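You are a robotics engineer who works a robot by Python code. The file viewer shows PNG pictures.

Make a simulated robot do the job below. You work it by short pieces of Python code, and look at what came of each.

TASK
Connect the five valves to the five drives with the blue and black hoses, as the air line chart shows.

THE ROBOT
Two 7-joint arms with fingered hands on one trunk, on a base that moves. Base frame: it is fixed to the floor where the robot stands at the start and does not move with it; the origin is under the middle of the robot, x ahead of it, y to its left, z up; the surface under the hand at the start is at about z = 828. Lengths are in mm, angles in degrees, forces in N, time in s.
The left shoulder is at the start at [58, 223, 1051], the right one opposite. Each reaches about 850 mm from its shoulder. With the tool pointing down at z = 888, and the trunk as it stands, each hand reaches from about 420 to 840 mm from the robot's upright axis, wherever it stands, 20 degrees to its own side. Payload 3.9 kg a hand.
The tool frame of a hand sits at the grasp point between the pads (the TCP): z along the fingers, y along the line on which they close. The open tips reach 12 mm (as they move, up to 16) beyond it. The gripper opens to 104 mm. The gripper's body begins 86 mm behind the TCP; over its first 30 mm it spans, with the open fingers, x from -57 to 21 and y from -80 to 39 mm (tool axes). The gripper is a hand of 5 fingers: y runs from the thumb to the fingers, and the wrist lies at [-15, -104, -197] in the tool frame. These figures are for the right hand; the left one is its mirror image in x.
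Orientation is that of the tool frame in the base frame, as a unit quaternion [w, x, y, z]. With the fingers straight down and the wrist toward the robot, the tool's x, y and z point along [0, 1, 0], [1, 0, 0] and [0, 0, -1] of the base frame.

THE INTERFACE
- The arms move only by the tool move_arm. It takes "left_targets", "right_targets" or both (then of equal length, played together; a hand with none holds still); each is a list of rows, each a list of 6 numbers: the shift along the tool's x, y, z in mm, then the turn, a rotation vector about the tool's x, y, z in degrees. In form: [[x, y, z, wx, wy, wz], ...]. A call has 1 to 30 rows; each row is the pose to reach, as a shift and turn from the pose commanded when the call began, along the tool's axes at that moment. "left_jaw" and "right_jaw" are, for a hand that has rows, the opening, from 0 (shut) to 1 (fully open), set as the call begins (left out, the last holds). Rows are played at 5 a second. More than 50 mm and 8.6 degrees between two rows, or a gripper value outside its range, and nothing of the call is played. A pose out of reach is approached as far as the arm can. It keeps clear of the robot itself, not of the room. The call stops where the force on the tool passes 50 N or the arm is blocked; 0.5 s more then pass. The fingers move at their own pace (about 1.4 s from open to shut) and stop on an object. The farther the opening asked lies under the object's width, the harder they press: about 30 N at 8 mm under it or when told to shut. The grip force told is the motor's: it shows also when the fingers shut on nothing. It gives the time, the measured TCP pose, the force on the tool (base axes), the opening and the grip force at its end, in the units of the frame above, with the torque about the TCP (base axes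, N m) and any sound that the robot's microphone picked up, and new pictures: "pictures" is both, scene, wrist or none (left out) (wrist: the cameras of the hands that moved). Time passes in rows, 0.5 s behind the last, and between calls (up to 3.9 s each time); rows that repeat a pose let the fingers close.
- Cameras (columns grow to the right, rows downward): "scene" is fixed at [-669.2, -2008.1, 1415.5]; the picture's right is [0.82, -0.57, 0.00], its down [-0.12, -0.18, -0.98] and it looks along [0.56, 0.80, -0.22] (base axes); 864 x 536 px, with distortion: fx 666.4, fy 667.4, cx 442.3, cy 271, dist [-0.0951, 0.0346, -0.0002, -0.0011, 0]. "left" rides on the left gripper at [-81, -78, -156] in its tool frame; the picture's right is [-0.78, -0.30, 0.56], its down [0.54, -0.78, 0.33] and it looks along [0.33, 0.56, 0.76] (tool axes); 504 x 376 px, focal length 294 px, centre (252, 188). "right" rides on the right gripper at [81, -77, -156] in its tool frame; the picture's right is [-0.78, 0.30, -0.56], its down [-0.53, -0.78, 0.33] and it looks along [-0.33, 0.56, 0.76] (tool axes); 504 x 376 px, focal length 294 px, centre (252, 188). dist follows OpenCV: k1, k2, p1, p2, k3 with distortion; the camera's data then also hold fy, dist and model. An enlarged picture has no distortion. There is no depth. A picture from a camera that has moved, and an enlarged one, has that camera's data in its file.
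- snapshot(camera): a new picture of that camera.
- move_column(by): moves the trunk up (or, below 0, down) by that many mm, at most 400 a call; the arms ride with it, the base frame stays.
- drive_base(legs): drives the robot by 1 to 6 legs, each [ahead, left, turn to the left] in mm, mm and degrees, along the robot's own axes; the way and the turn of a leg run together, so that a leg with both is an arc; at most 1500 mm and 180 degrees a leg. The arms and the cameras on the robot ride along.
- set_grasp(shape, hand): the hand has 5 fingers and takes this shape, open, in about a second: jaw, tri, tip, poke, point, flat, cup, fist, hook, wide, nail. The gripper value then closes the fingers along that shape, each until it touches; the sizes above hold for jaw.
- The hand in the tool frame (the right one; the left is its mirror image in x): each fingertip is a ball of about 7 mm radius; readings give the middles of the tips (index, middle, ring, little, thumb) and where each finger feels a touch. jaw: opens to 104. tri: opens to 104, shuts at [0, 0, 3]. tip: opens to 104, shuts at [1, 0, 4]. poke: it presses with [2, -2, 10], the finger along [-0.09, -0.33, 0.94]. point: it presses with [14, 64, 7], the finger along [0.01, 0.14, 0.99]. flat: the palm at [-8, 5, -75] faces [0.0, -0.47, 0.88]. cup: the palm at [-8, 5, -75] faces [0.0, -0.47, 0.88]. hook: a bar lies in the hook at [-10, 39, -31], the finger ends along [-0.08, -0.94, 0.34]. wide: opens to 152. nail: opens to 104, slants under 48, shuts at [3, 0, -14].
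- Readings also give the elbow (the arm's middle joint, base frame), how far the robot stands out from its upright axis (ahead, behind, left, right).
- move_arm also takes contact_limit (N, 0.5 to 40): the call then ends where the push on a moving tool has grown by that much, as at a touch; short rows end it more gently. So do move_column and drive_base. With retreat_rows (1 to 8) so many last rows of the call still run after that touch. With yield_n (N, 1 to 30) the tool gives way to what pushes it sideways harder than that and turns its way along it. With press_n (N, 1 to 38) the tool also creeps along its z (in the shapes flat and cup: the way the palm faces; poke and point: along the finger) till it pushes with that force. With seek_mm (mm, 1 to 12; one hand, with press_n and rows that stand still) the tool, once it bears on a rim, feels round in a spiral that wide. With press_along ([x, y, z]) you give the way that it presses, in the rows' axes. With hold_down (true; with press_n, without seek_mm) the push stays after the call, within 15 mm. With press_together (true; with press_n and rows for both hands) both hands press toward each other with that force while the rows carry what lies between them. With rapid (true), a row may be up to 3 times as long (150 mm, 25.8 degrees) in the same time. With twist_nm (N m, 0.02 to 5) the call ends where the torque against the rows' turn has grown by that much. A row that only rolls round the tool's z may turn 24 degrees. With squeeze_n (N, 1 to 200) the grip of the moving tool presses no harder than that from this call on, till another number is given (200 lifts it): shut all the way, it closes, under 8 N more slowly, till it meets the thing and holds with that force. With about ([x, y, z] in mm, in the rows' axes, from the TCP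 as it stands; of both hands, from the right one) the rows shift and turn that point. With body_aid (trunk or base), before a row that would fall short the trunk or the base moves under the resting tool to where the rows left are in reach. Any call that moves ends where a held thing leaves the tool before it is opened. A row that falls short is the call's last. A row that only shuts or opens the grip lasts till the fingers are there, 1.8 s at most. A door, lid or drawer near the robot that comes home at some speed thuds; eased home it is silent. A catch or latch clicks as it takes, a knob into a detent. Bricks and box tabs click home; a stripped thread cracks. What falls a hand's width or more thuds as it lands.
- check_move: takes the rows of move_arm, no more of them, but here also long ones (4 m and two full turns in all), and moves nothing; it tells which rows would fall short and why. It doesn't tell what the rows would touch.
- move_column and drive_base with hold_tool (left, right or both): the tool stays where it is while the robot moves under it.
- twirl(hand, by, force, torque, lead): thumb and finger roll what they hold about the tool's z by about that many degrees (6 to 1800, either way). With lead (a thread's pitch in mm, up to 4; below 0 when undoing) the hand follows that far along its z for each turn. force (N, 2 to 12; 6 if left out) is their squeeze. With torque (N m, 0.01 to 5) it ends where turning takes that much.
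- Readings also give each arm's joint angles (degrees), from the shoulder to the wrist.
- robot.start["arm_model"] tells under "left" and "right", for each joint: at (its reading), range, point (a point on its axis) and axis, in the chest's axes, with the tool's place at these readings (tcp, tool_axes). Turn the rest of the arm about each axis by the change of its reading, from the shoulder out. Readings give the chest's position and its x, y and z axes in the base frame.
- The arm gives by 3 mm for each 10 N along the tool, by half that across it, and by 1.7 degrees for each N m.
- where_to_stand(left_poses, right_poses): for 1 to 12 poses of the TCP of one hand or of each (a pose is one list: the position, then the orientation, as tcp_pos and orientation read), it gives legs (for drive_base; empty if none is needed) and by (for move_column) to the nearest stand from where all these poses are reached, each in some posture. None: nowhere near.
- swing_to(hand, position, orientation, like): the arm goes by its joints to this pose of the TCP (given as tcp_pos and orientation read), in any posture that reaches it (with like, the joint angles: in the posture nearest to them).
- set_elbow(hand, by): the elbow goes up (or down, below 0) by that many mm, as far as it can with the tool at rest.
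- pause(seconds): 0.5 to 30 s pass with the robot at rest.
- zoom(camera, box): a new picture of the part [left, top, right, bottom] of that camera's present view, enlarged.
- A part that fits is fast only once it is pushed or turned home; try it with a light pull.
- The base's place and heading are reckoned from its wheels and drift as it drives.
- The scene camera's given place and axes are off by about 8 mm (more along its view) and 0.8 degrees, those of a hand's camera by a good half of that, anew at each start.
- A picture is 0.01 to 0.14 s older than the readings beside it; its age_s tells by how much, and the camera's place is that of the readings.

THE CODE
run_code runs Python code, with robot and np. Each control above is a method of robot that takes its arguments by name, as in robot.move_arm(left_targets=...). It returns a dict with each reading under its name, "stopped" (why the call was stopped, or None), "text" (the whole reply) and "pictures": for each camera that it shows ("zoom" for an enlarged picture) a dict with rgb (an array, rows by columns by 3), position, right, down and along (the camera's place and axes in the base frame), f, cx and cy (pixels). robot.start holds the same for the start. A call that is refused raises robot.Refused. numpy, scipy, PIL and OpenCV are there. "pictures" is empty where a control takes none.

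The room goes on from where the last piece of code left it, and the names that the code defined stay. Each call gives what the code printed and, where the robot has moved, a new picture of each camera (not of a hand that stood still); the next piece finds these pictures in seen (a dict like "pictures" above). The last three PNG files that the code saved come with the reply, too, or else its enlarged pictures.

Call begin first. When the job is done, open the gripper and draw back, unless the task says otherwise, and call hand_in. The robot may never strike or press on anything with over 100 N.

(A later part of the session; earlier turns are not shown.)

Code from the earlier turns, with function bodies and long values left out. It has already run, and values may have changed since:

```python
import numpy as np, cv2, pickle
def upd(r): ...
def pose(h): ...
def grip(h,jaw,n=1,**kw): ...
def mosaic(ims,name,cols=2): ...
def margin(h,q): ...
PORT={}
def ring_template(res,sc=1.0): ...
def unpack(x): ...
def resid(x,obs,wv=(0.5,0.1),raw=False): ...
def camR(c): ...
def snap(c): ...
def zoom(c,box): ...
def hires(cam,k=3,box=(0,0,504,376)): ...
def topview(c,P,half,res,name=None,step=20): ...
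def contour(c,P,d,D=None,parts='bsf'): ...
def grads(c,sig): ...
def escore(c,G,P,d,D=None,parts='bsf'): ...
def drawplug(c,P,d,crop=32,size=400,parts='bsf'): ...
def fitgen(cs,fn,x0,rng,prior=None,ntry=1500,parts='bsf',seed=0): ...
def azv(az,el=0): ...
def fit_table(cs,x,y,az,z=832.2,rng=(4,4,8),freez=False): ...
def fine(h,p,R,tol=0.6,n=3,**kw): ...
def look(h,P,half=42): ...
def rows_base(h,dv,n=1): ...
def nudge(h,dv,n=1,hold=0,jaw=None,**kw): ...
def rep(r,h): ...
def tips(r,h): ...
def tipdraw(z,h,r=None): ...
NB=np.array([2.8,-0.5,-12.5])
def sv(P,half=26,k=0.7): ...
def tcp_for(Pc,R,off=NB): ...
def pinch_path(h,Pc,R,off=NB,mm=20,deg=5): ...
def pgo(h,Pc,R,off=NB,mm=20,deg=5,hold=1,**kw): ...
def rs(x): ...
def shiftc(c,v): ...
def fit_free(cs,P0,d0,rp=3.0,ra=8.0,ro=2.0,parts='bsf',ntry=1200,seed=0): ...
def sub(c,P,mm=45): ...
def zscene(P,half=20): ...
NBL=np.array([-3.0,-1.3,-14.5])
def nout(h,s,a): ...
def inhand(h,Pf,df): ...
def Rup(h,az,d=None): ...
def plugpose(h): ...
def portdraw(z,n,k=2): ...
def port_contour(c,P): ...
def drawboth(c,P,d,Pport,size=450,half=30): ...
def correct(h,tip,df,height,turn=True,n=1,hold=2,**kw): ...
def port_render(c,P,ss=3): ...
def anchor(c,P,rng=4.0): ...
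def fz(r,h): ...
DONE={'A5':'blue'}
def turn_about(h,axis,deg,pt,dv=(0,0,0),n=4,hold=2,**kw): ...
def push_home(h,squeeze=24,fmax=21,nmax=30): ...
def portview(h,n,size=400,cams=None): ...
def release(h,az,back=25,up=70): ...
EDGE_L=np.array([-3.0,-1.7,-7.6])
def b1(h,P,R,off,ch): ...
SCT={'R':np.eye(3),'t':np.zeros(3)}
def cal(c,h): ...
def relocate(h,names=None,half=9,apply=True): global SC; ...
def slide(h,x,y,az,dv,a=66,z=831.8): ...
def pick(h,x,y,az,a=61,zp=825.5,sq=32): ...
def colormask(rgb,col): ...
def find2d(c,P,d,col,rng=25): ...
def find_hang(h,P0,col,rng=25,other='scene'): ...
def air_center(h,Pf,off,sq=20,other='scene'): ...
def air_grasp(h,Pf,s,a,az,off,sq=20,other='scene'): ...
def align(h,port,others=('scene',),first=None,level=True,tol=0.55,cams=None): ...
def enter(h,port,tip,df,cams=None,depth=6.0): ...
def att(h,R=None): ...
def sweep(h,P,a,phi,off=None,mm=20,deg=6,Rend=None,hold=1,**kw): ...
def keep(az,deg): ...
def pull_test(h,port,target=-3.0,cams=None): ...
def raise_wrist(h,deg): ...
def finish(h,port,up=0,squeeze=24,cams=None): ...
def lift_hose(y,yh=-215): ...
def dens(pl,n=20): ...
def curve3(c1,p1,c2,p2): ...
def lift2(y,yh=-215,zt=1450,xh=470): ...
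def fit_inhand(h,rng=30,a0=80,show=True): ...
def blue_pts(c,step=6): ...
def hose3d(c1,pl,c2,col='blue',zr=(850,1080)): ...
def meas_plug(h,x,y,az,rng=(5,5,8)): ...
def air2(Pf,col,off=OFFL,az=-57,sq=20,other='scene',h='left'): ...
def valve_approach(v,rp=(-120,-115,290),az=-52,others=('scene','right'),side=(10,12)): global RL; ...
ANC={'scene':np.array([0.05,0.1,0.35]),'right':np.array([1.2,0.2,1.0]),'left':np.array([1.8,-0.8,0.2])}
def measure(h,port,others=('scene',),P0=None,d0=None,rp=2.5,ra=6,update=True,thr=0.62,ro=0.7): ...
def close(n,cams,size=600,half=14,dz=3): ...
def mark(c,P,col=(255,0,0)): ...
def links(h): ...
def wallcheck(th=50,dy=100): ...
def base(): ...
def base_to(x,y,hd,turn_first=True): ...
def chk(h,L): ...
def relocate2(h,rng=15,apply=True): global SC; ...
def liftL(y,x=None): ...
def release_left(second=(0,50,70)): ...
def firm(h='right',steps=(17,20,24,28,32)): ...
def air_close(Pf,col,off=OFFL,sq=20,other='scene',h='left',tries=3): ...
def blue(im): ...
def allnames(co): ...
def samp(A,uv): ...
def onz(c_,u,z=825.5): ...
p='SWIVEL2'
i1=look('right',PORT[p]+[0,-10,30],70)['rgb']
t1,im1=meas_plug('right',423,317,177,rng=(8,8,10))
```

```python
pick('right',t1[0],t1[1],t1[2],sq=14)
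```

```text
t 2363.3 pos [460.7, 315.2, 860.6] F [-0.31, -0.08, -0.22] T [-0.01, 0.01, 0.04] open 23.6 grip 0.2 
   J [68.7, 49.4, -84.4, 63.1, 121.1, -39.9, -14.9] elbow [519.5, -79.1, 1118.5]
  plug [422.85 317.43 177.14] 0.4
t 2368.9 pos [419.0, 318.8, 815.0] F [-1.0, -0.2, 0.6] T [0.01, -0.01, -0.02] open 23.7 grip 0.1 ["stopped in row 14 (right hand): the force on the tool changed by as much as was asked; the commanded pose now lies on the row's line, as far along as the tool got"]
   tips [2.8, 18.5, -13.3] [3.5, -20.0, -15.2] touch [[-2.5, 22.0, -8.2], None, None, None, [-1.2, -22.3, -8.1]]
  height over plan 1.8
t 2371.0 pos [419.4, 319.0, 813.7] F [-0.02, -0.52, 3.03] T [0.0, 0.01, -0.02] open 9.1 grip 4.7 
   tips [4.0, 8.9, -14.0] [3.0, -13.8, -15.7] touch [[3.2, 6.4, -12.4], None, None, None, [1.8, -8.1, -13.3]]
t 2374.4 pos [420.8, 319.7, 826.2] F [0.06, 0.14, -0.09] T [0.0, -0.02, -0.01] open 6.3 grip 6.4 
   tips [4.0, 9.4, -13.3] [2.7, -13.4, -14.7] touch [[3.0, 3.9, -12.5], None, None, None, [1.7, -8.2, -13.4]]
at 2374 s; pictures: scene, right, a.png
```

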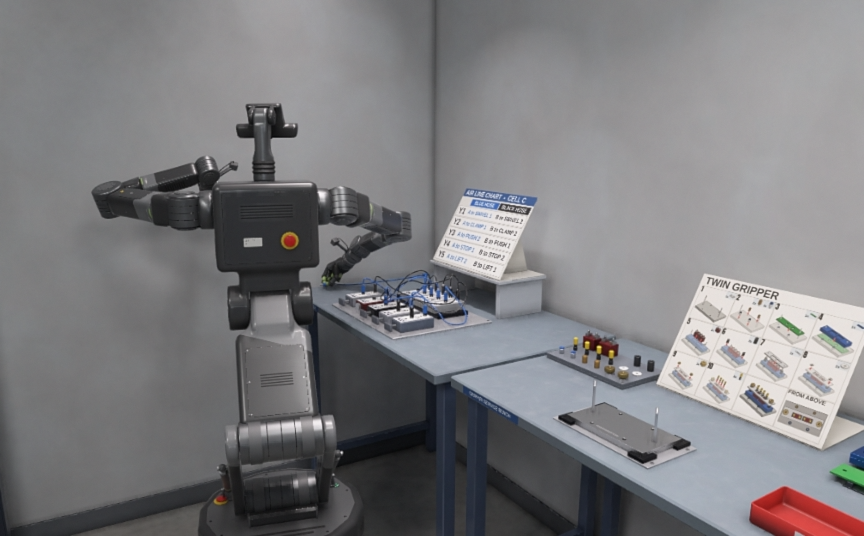

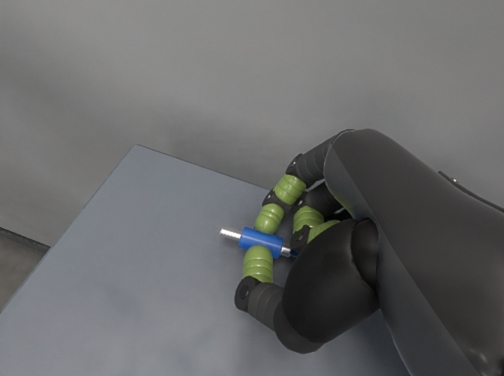

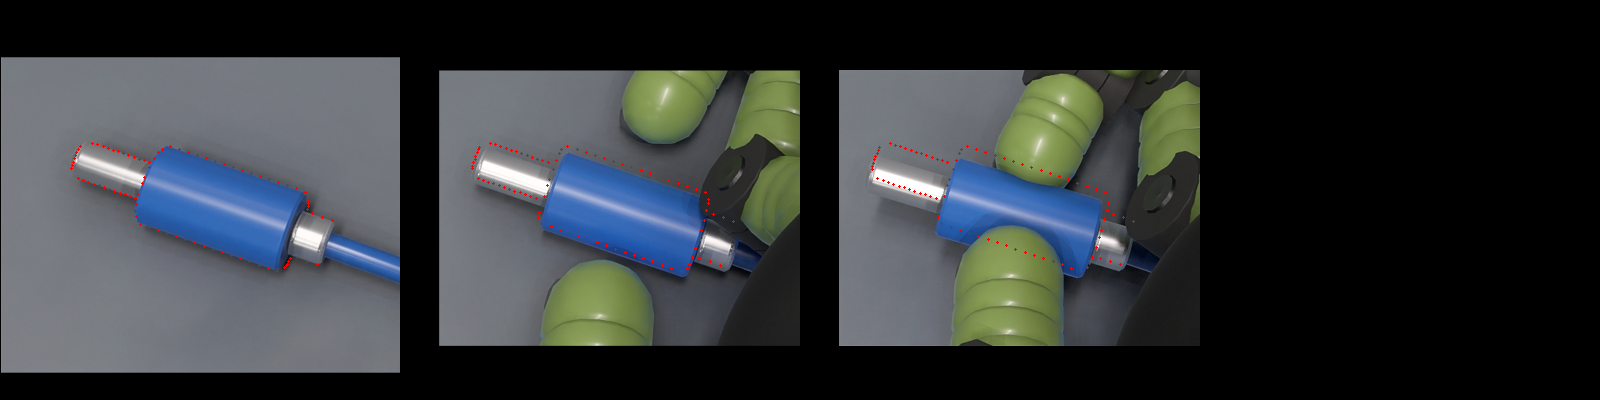

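```python
firm()
for tg,a,ph,mm in [([446,305,930],-9,15,18),([505,280,1030],45,45,16),([560,255,1140],52,55,14),([585,240,1230],55,60,12),([560,230,1330],58,65,12),([440,225,1450],61,65,14)]:
    r=sweep('right',tg,a,ph,mm=mm); print('   ',r['right_opening'],r['right_touch'])
```

```text
17 5.9 7.9 | 20 5.1 8.6 | 24 4.6 10.9 | 28 4.6 12.1 | 32 4.0 13.1 |    tips [4.1, 8.1, -13.4] [3.0, -13.2, -15.8] touch [[2.9, 3.6, -10.7], None, None, None, [4.2, -8.0, -10.5]]
t 2378.7 pos [446.2, 308.8, 920.8] F [0.9, 0.6, 0.3] T [0.0, 0.01, -0.01] open 4.2 grip 13.8 
   J [82.2, 51.5, -92.2, 76.0, 104.5, -45.1, -14.5] elbow [529.9, -77.0, 1167.5]
    4.2 [[2.3, 3.9, -10.4], None, None, None, [4.1, -8.2, -10.7]]
t 2381.5 pos [511.3, 287.2, 1025.3] F [0.2, 0.5, -0.4] T [0.03, 0.03, 0.0] open 4.2 grip 13.5 
   J [89.6, 69.0, -94.6, 103.4, 65.1, -31.3, -31.2] elbow [554.5, -175.6, 1203.6]
    4.2 [[3.0, 4.2, -10.6], None, None, None, [3.9, -7.7, -11.0]]
t 2383.9 pos [566.0, 266.4, 1135.4] F [-0.2, 0.4, -0.1] T [0.0, 0.04, 0.02] open 4.1 grip 13.6 
   J [96.2, 75.5, -85.4, 95.9, 102.0, -39.6, -76.0] elbow [555.7, -209.7, 1219.8]
    4.1 [[3.0, 3.8, -10.6], None, None, None, [3.8, -7.7, -11.0]]
t 2386.0 pos [590.7, 252.1, 1226.2] F [0.2, 0.5, -0.3] T [0.02, 0.01, -0.02] open 4.1 grip 13.3 
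   J [101.3, 74.4, -76.8, 87.3, 111.5, -53.2, -87.6] elbow [555.2, -210.6, 1232.6]
    4.1 [[3.0, 4.6, -10.6], None, None, None, [2.0, -7.7, -11.4]]
t 2388.7 pos [562.2, 243.9, 1327.2] F [0.3, -0.3, -0.4] T [0.0, -0.02, -0.01] open 4.1 grip 13.8 
   J [111.9, 69.1, -73.9, 81.7, 114.1, -64.6, -88.0] elbow [551.5, -185.6, 1265.3]
    4.1 [[2.7, 4.2, -10.0], None, None, None, [3.1, -7.7, -12.6]]
t 2392.5 pos [444.1, 235.1, 1447.3] F [0.6, -0.3, 0.2] T [0.0, 0.04, 0.03] open 4.2 grip 13.9 
   J [126.9, 57.4, -72.5, 86.0, 105.8, -70.4, -66.1] elbow [528.3, -146.8, 1329.8]
    4.2 [[3.2, 4.0, -10.2], None, None, None, [3.0, -8.1, -10.9]]
at 2393 s; pictures: scene, right
```

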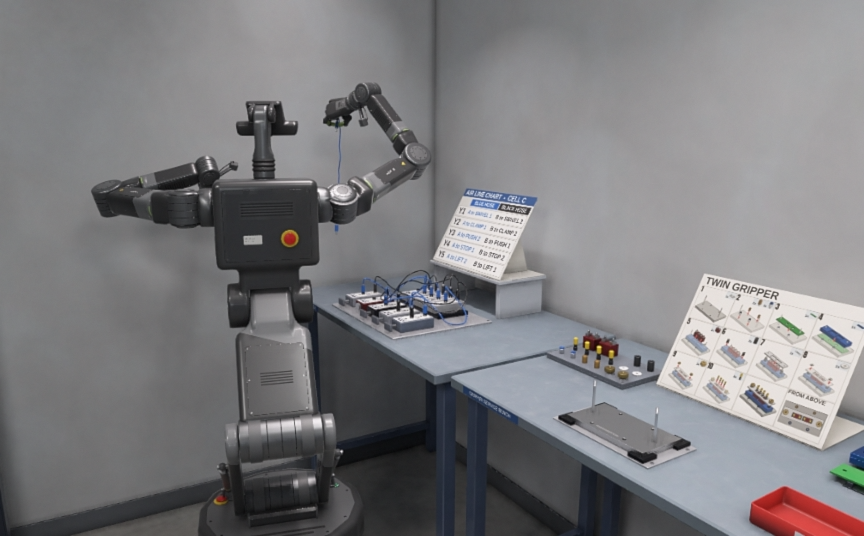

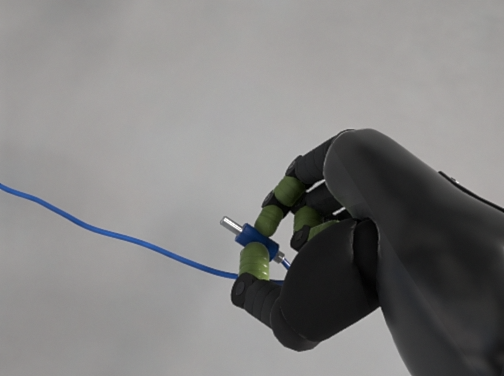

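```python
for tg,a,ph,mm in [([600,215,1350],58,40,16),([760,210,1260],55,20,14),([745,210,1195],55,15,10),([620,212,1120],45,10,14),([510,215,1010],30,5,14),([430,215,905],10,0,14),([398,215,842],2,0,8)]:
    r=sweep('right',tg,a,ph,mm=mm,hold=0); print('   ',r['right_opening'],r['right_touch'])
t,im=fit_inhand('right',a0=90)
mosaic([im,snap('right')['rgb'],zscene([560,200,850],80)['rgb']],'a.png',cols=2)
```

```text
t 2397.8 pos [608.8, 228.3, 1348.3] F [0.5, -0.5, -0.4] T [-0.01, 0.02, 0.01] open 4.4 grip 13.8 
   J [122.8, 69.1, -82.8, 86.8, 89.4, -63.0, -59.0] elbow [547.4, -196.1, 1279.3]
    4.4 [[1.2, 2.9, -9.6], None, None, None, [1.8, -7.6, -11.0]]
t 2401.7 pos [771.6, 212.5, 1255.9] F [0.6, 0.0, -0.2] T [0.01, 0.02, 0.01] open 3.7 grip 13.6 
   J [113.3, 70.3, -87.6, 70.0, 79.7, -52.2, -58.0] elbow [551.2, -191.5, 1258.9]
    3.7 [[7.0, 3.4, -9.2], None, None, None, [5.0, -7.7, -10.0]]
t 2404.1 pos [756.9, 215.6, 1192.1] F [-0.4, 0.5, -1.0] T [-0.02, -0.01, 0.0] open 3.4 grip 13.6 
   J [106.7, 73.7, -90.2, 80.5, 66.3, -47.2, -39.1] elbow [557.0, -204.0, 1240.5]
    3.4 [[7.7, 3.6, -9.0], None, None, None, [5.3, -7.7, -9.6]]
t 2406.8 pos [631.0, 216.4, 1113.7] F [-0.2, 0.0, -0.1] T [-0.03, -0.01, -0.01] open 3.4 grip 13.7 
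   J [99.9, 74.8, -90.2, 103.6, 53.0, -58.6, -6.4] elbow [556.1, -207.0, 1225.2]
    3.4 [[7.8, 2.8, -9.4], None, None, None, [4.4, -7.5, -9.6]]
t 2410.2 pos [518.3, 218.3, 1003.3] F [-0.2, -0.5, -0.6] T [0.02, -0.03, 0.02] open 3.4 grip 13.6 
   J [88.1, 68.9, -91.5, 113.5, 45.8, -62.8, 22.3] elbow [553.6, -175.2, 1202.7]
    3.4 [[7.9, 3.1, -8.6], None, None, None, [4.7, -8.0, -9.9]]
t 2413.3 pos [436.9, 217.8, 893.0] F [0.4, -0.2, 0.9] T [0.02, 0.02, -0.02] open 3.4 grip 13.2 
   J [74.0, 63.9, -91.2, 111.1, 44.8, -52.1, 40.9] elbow [548.2, -151.7, 1163.1]
    3.4 [[8.0, 3.5, -8.4], None, None, None, [6.4, -7.5, -10.0]]
t 2415.6 pos [405.0, 216.0, 829.0] F [0.3, 0.0, 0.3] T [-0.01, 0.03, 0.0] open 3.4 grip 13.6 
   J [66.1, 60.3, -92.7, 106.3, 40.7, -42.3, 47.4] elbow [540.2, -141.2, 1134.5]
    3.4 [[7.6, 2.8, -8.5], None, None, None, [6.5, -8.0, -9.9]]
  inhand [  7.93  -3.49 -10.3   96.4   -6.76] 0.38
at 2416 s; pictures: scene, right, a.png
```

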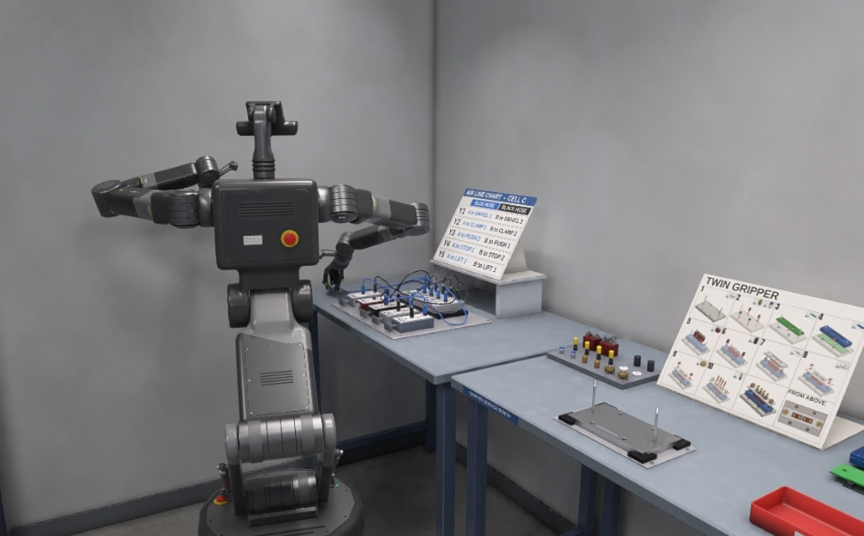

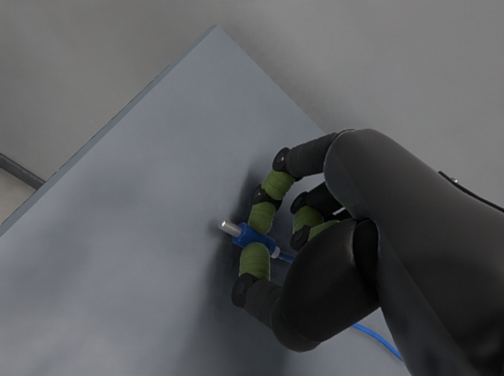

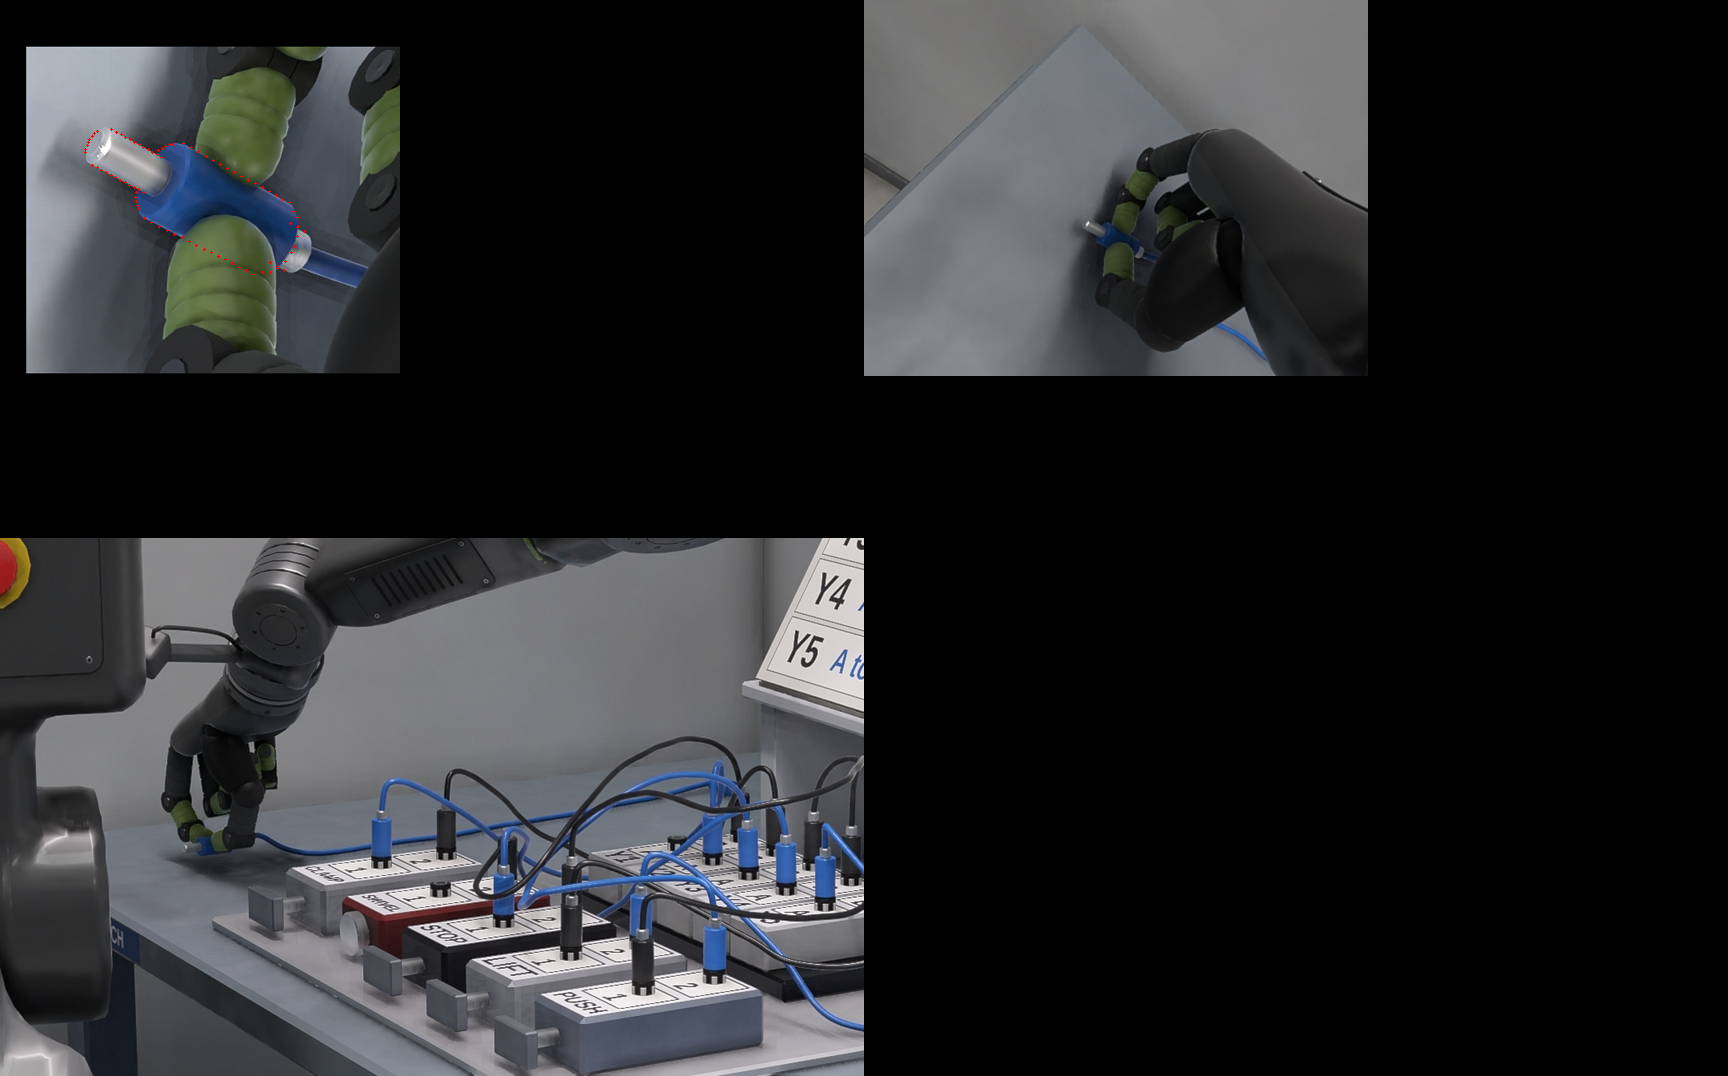

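```python
r=nudge('right',[0,0,-11],n=5,contact_limit=2); rep(r,'right')
r=grip('right',0.23,n=4,squeeze_n=200)
r=nudge('right',[0,0,35],n=3)
sweep('right',[445,215,915],-29,0,off=NB)
t1,im1=meas_plug('right',394,213,178,rng=(12,12,25))
mosaic([im1,snap('right')['rgb'],zscene([450,200,830],30)['rgb']],'a.png',cols=2)
```

```text
t 2417.1 pos [402.0, 217.0, 816.8] F [0.4, 0.9, -0.1] T [0.03, -0.02, -0.01] open 3.4 grip 13.5 
t 2421.7 pos [443.7, 216.6, 900.7] F [-0.1, 0.5, 0.2] T [-0.02, -0.03, 0.0] open 24.4 grip 0.0 
   J [68.5, 68.2, -85.3, 90.1, 116.3, -37.1, -7.4] elbow [551.7, -179.6, 1155.6]
  plug [401.55 218.44 223.59] 0.39
at 2422 s; pictures: scene, right, a.png
```

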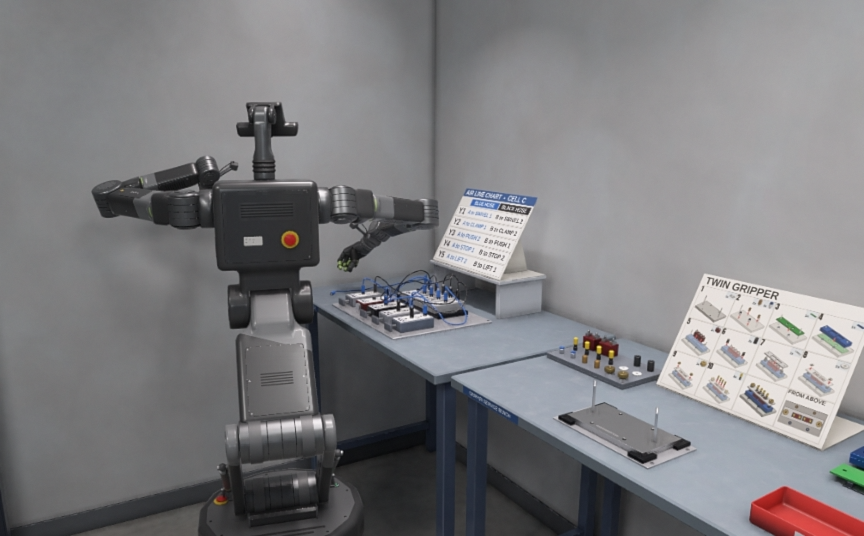

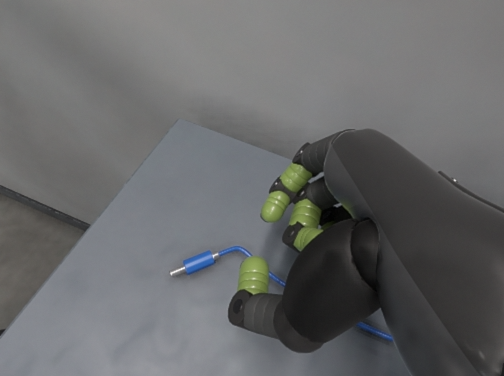

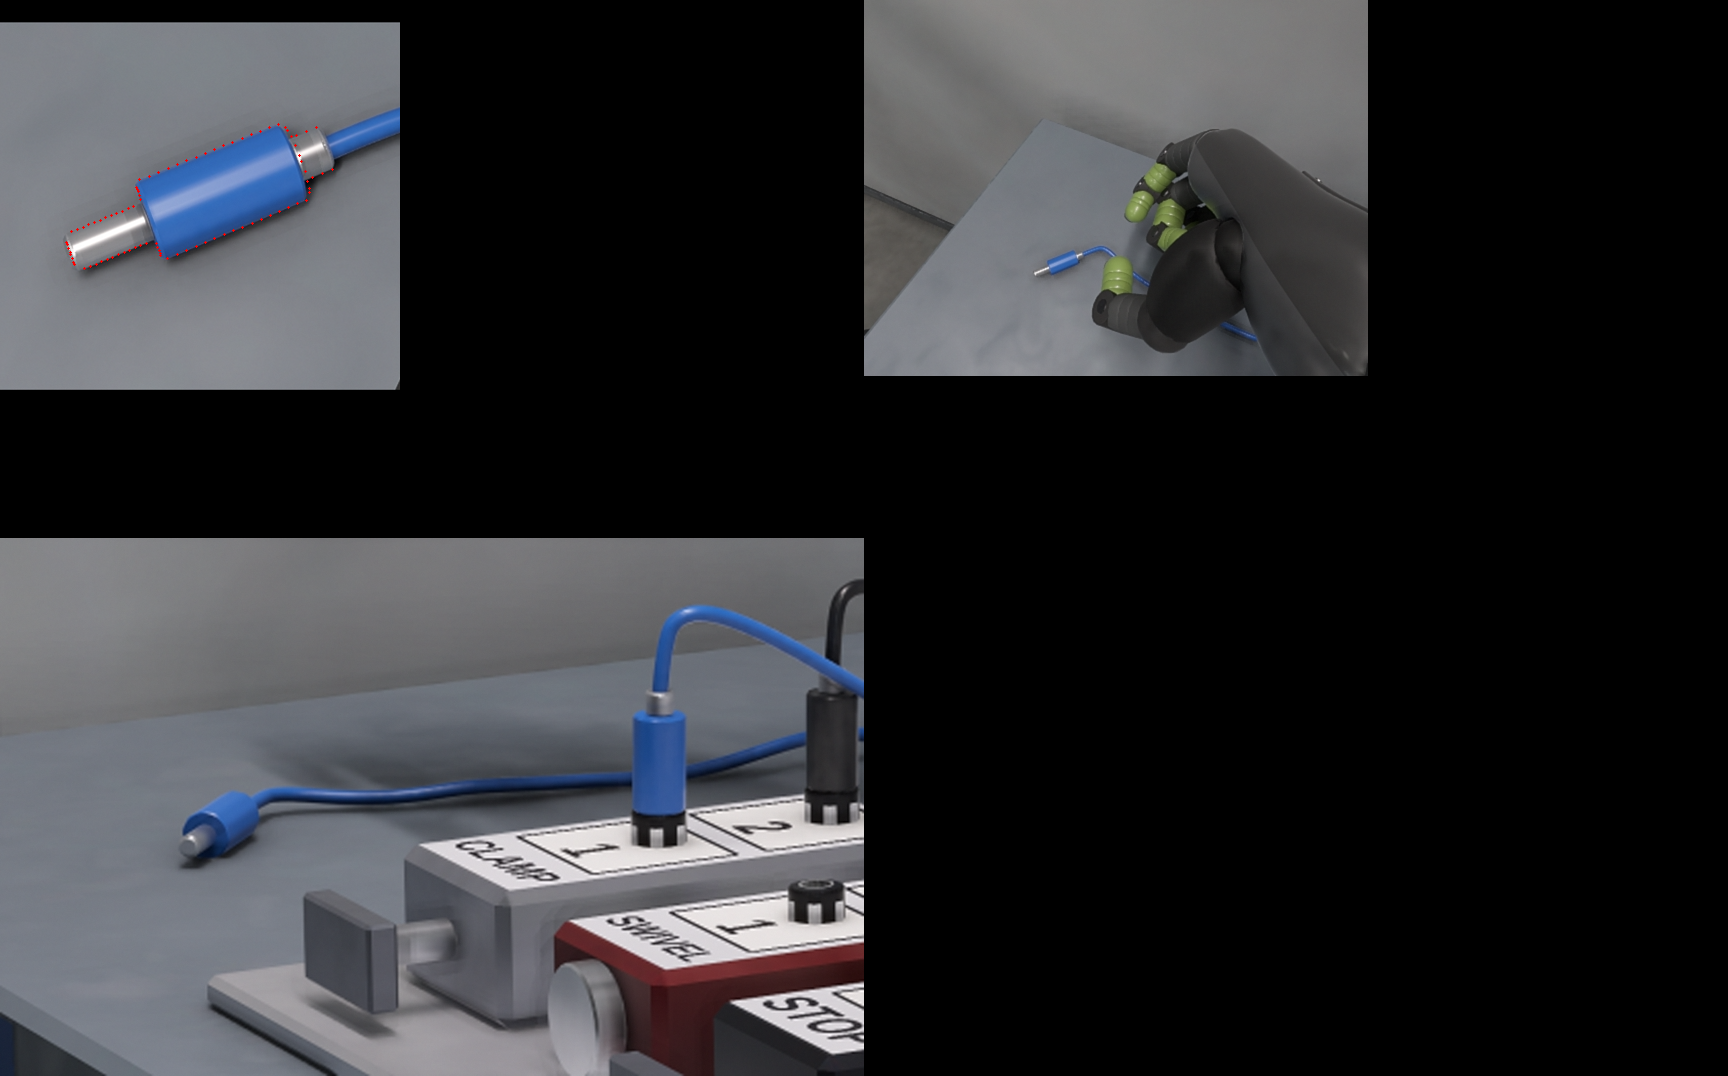

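```python
sweep('right',[435,250,900],-29,43,off=NB)
pick('right',t1[0],t1[1],t1[2],sq=14)
```

```text
t 2423.7 pos [430.1, 248.4, 889.0] F [0.1, 0.1, 0.6] T [-0.03, 0.0, 0.03] open 24.4 grip 0.0 
   J [71.2, 40.9, -79.4, 47.2, 127.3, -80.9, -55.3] elbow [496.7, -41.4, 1123.0]
t 2424.8 pos [429.6, 246.7, 862.0] F [0.12, 0.45, -0.43] T [0.04, 0.01, 0.02] open 24.4 grip 0.0 
   J [69.3, 39.2, -81.6, 43.9, 128.9, -79.0, -59.2] elbow [485.9, -34.8, 1111.2]
  plug [401.27 217.85 223.37] 0.42
t 2430.6 pos [397.7, 217.0, 813.9] F [-0.4, -0.5, 0.6] T [0.0, 0.04, -0.05] open 24.5 grip 0.0 ["stopped in row 13 (right hand): the force on the tool changed by as much as was asked; the commanded pose now lies on the row's line, as far along as the tool got"]
   tips [2.4, 19.7, -13.9] [2.5, -20.0, -14.5] touch [None, None, None, None, [-2.4, -21.7, -7.0]]
  height over plan 0.7
t 2433.1 pos [398.1, 218.4, 813.0] F [0.41, 0.39, 2.8] T [0.0, -0.02, 0.01] open 7.2 grip 4.9 
   tips [3.1, 8.3, -13.7] [2.9, -13.7, -16.5] touch [[4.1, 5.5, -11.8], None, None, None, [2.4, -8.6, -14.2]]
t 2436.2 pos [398.2, 217.8, 828.7] F [-0.18, -0.07, -0.07] T [0.01, 0.0, 0.01] open 6.5 grip 6.2 
   tips [4.0, 9.2, -13.5] [2.4, -13.1, -15.0] touch [[4.5, 4.2, -14.1], None, None, None, [3.2, -7.1, -14.6]]
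at 2436 s; pictures: scene, right, a.png
```

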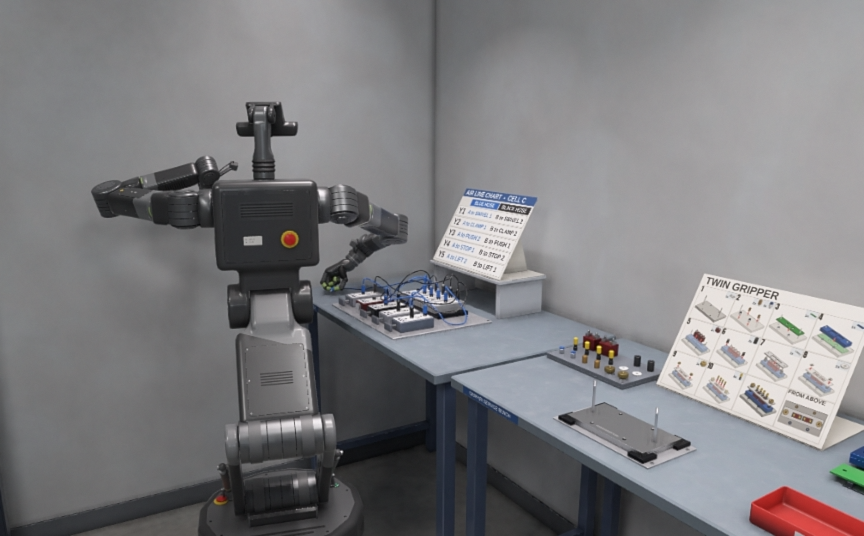

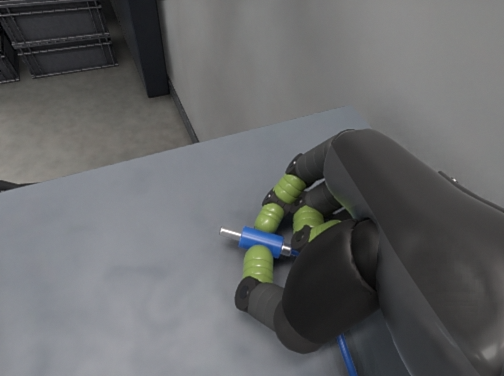

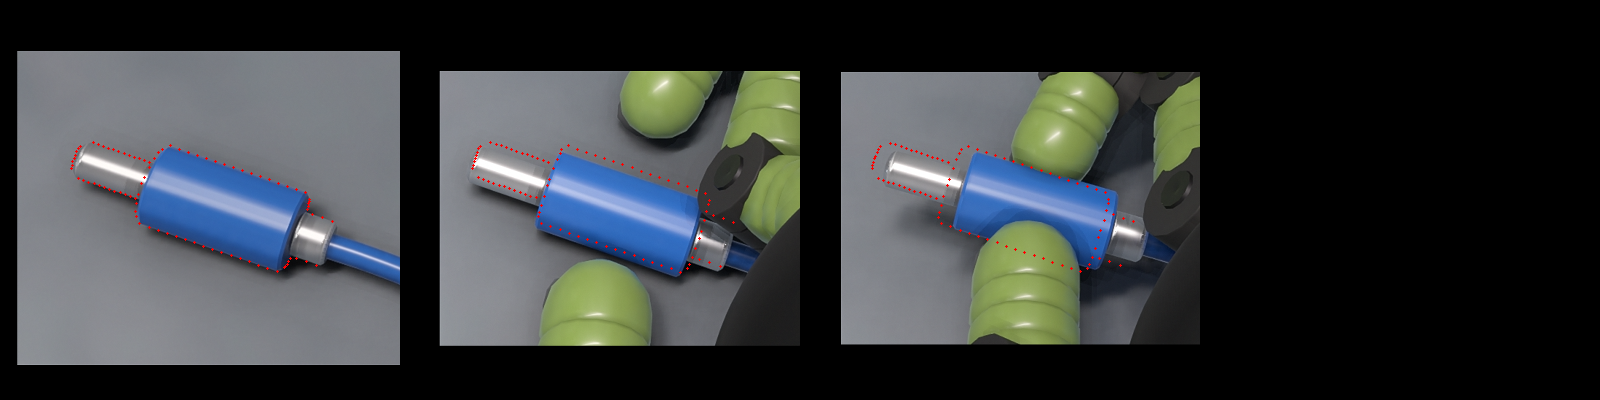

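```python
firm()
r=upd(robot.pause(seconds=1)); print(r['right_opening'],r['right_touch'])
t,im=fit_inhand('right',a0=62)
mosaic([im,snap('right')['rgb']],'a.png',cols=2)
```

```text
17 6.5 7.5 | 20 6.5 9.4 | 24 6.3 11.4 | 28 5.5 12.4 | 32 5.5 13.1 |    tips [3.7, 8.5, -13.1] [3.3, -12.5, -15.2] touch [[3.1, 4.5, -12.8], None, None, None, [2.4, -8.8, -13.7]]
5.5 [[4.0, 5.7, -11.7], None, None, None, [3.1, -7.4, -13.1]]
  inhand [  1.69  -0.26 -10.52  61.62  -3.81] 0.32
at 2440 s; pictures: scene, a.png
```

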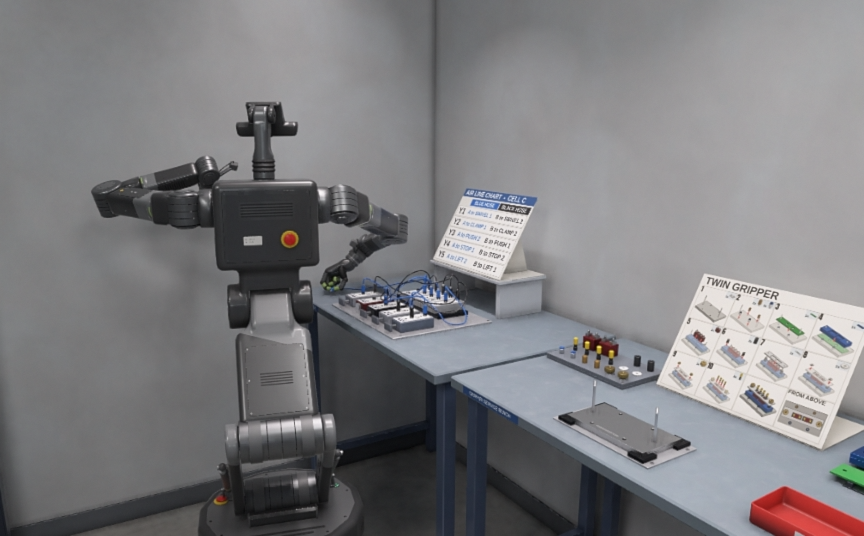

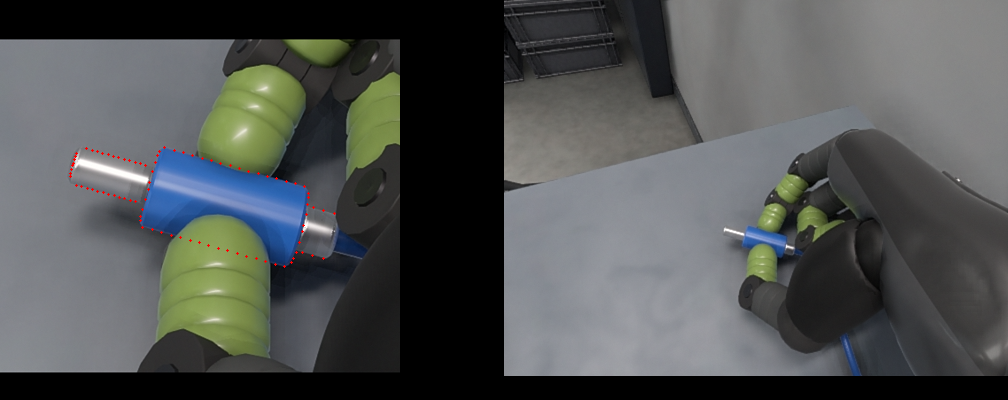

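```python
for tg,a,ph,mm in [([430,215,930],-5,40,18),([500,210,1030],45,45,16),([560,205,1140],58,55,16),([580,200,1230],62,60,14),([540,200,1340],64,65,14),([430,215,1450],66,65,16)]:
    r=sweep('right',tg,a,ph,mm=mm,hold=0); print('   ',r['right_opening'],r['right_touch'])
t,im=fit_inhand('right',a0=70)
mosaic([im,snap('right')['rgb']],'a.png',cols=2)
```

```text
t 2441.6 pos [431.0, 217.6, 916.2] F [0.7, 0.0, -0.9] T [0.01, 0.04, 0.02] open 5.5 grip 13.9 
   J [72.8, 61.7, -81.5, 88.9, 108.8, -54.6, -40.0] elbow [543.5, -139.2, 1158.3]
    5.5 [[3.7, 3.1, -11.9], None, None, None, [3.7, -6.5, -13.2]]
t 2444.1 pos [507.1, 218.1, 1027.5] F [0.9, -0.3, 0.2] T [-0.02, 0.01, 0.01] open 5.1 grip 13.5 
   J [75.0, 80.8, -78.5, 115.8, 64.8, -33.8, -33.4] elbow [553.7, -243.9, 1192.5]
    5.1 [[4.1, 4.4, -11.9], None, None, None, [3.4, -7.4, -13.1]]
t 2446.8 pos [563.6, 218.5, 1136.0] F [-0.4, 0.7, -0.5] T [-0.03, 0.0, 0.0] open 5.5 grip 13.8 
   J [80.5, 86.1, -70.6, 107.4, 98.1, -33.7, -76.4] elbow [547.9, -270.7, 1209.8]
    5.5 [[4.7, 4.4, -12.4], None, None, None, [4.0, -7.7, -14.3]]
t 2448.9 pos [583.6, 211.6, 1228.1] F [0.1, 1.3, -0.3] T [0.0, 0.01, 0.01] open 5.2 grip 14.0 
   J [86.3, 83.9, -61.8, 98.4, 111.3, -47.4, -90.6] elbow [548.7, -259.3, 1214.0]
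    5.2 [[4.5, 3.6, -13.2], None, None, None, [4.1, -8.6, -13.8]]
t 2451.7 pos [546.5, 214.5, 1338.9] F [-0.6, 0.1, -0.5] T [0.01, -0.03, 0.02] open 5.2 grip 13.8 
   J [98.0, 73.4, -53.6, 92.2, 107.5, -64.7, -83.5] elbow [556.4, -206.6, 1236.0]
    5.2 [[3.6, 4.4, -12.9], None, None, None, [3.7, -7.6, -13.9]]
t 2455.4 pos [433.6, 225.2, 1448.6] F [1.2, 0.6, -0.3] T [-0.01, 0.02, 0.02] open 5.2 grip 13.0 
   J [115.8, 57.1, -54.7, 92.1, 96.8, -74.1, -63.5] elbow [533.9, -131.3, 1295.6]
    5.2 [[3.4, 4.1, -12.8], None, None, None, [2.9, -8.0, -14.4]]
  inhand [  2.6    0.01 -12.12  64.17  -2.15] 0.47
at 2457 s; pictures: scene, right, a.png
```

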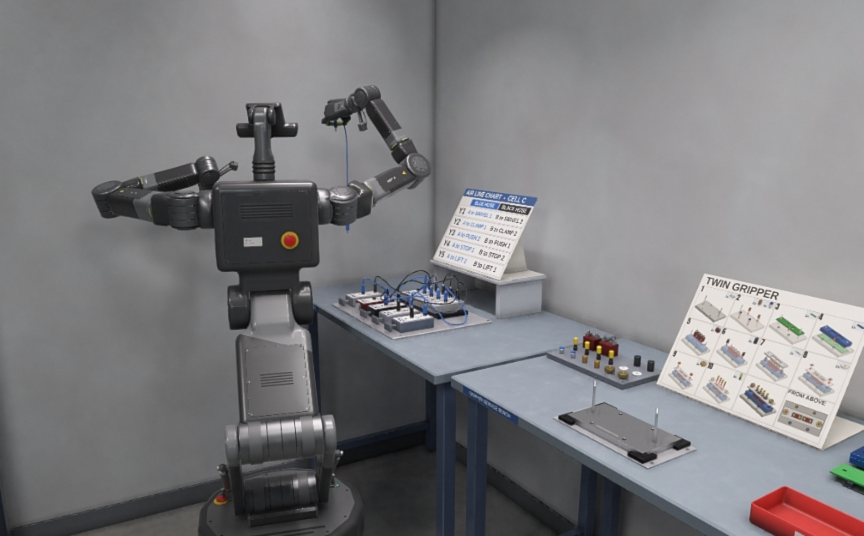

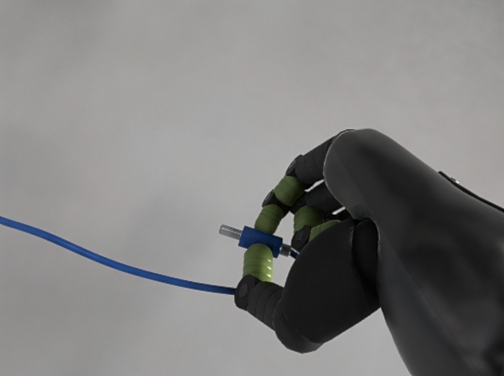

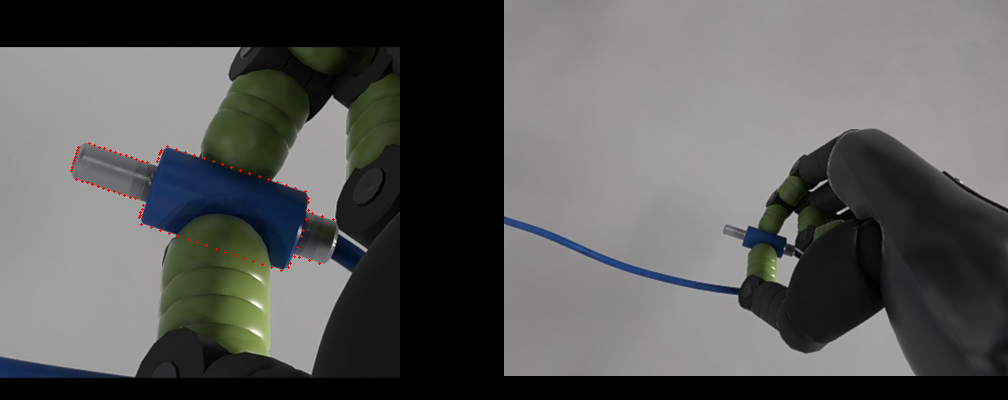

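```python
base_to(2,-237,0,turn_first=False)
r=sweep('right',[470,-205,1450],64,20,mm=14,hold=0); print('   ',r['right_opening'],r['right_touch'])
sweep('left',[455,-85,1100],-20,118,off=EDGE_L)
ANC['left']=np.zeros(3)
pr=pose('right')[0]; print(pr)
Pf,df,ims,scs,_=find_hang('left',pr+[35,-10,-378],'blue',rng=20)
mosaic(list(ims)+[snap('left')['rgb']],'a.png',cols=3)
relocate2('left')
```

```text
base [-2.1, -240.6, 0.6] None L elbow [241.8, 218.4, 1221.2] chest [-24.0, -241.0, 1205.5] []
t 2468.3 pos [481.7, -200.1, 1449.1] F [1.1, 0.7, 0.3] T [-0.01, 0.0, -0.03] open 5.1 grip 13.6 
   J [116.4, 23.2, -58.6, 84.5, 96.6, -63.6, -58.2] elbow [292.6, -572.8, 1347.9]
    5.1 [[3.9, 4.1, -13.0], None, None, None, [2.5, -8.1, -13.5]]
t 2470.1 pos [455.7, -84.4, 1091.4] F [0.3, 0.3, 0.1] T [-0.03, 0.0, 0.03] open 31.3 grip 0.0 
   J [88.9, 48.7, -73.2, 126.1, 56.8, -94.1, 105.4] elbow [242.4, 219.6, 1203.1]
[ 481.3 -198.8 1448.2]
  coarse [ 506.54 -218.74 1064.97] [7.7 7.7] 0.18 0.59
  fine [ 508.97 -217.55 1066.65] [-0.04 -0.07 -1.  ] 4.38 [0.19, 0.33]
  seen [('A1', [-0.7, 1.0])]
Traceback (most recent call last):
  File "code308", line 8, in <module>
    relocate2('left')
    ~~~~~~~~~^^^^^^^^
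  File "code191", line 9, in relocate2
    if len(N)<2: raise Halt('relocate: few ports')
                 ^^^^^^^^^^^^^^^^^^^^^^^^^^^^^^^^^
Halt: relocate: few ports
at 2472 s; pictures: scene, right, left, a.png
```

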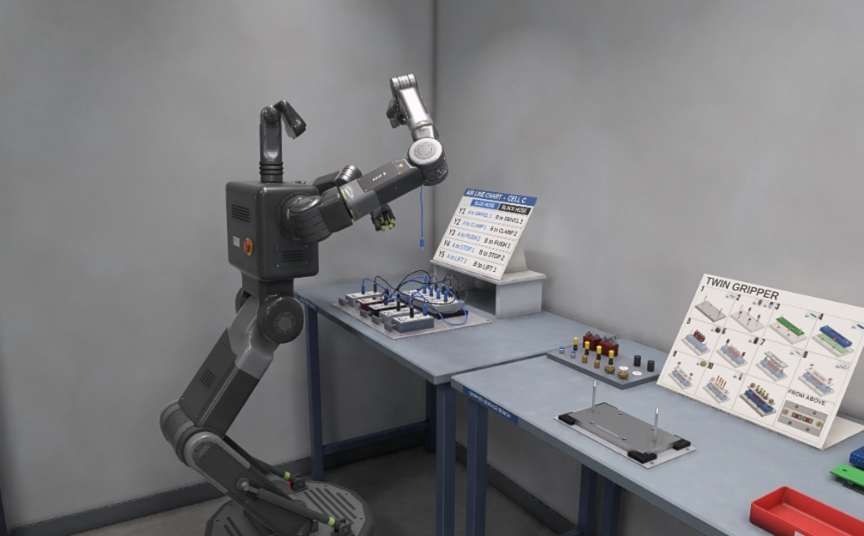

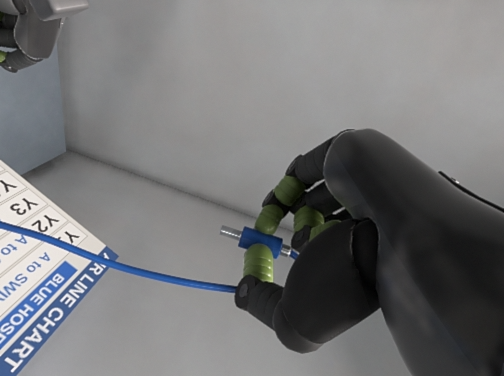

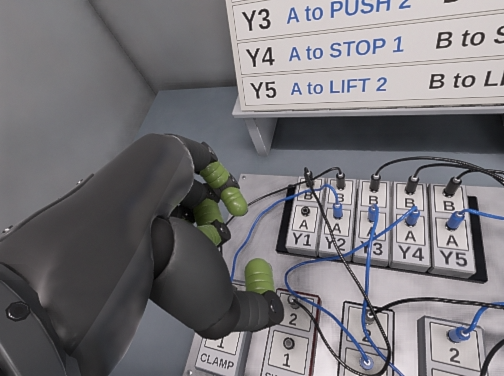

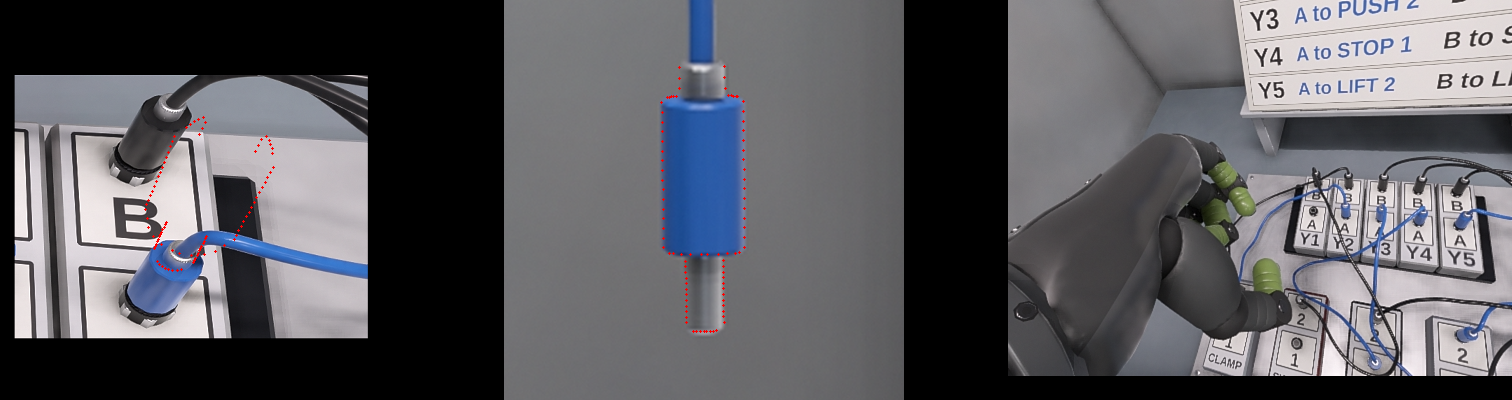

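```python
sh=np.array([-0.7,1.0,0])
for n in PORT: PORT[n]=PORT[n]+sh
SCT['t']=SCT['t']+sh; SC=snap('scene')
r=nudge('right',[15,50,0],n=10,hold=3)
upd(robot.pause(seconds=2))
Pf,df,ims,scs,_=find_hang('left',np.array([505,-197,1070.]),'blue',rng=25)
mosaic(list(ims)+[snap('left')['rgb']],'a.png',cols=3)
```

```text
coarse [ 505.18 -197.3  1074.14] [0.1 0.1] 0.45 0.58
  fine [ 504.76 -197.13 1074.08] [-0.01  0.   -1.  ] -0.04 [0.44, 0.33]
at 2477 s; pictures: scene, right, a.png
```

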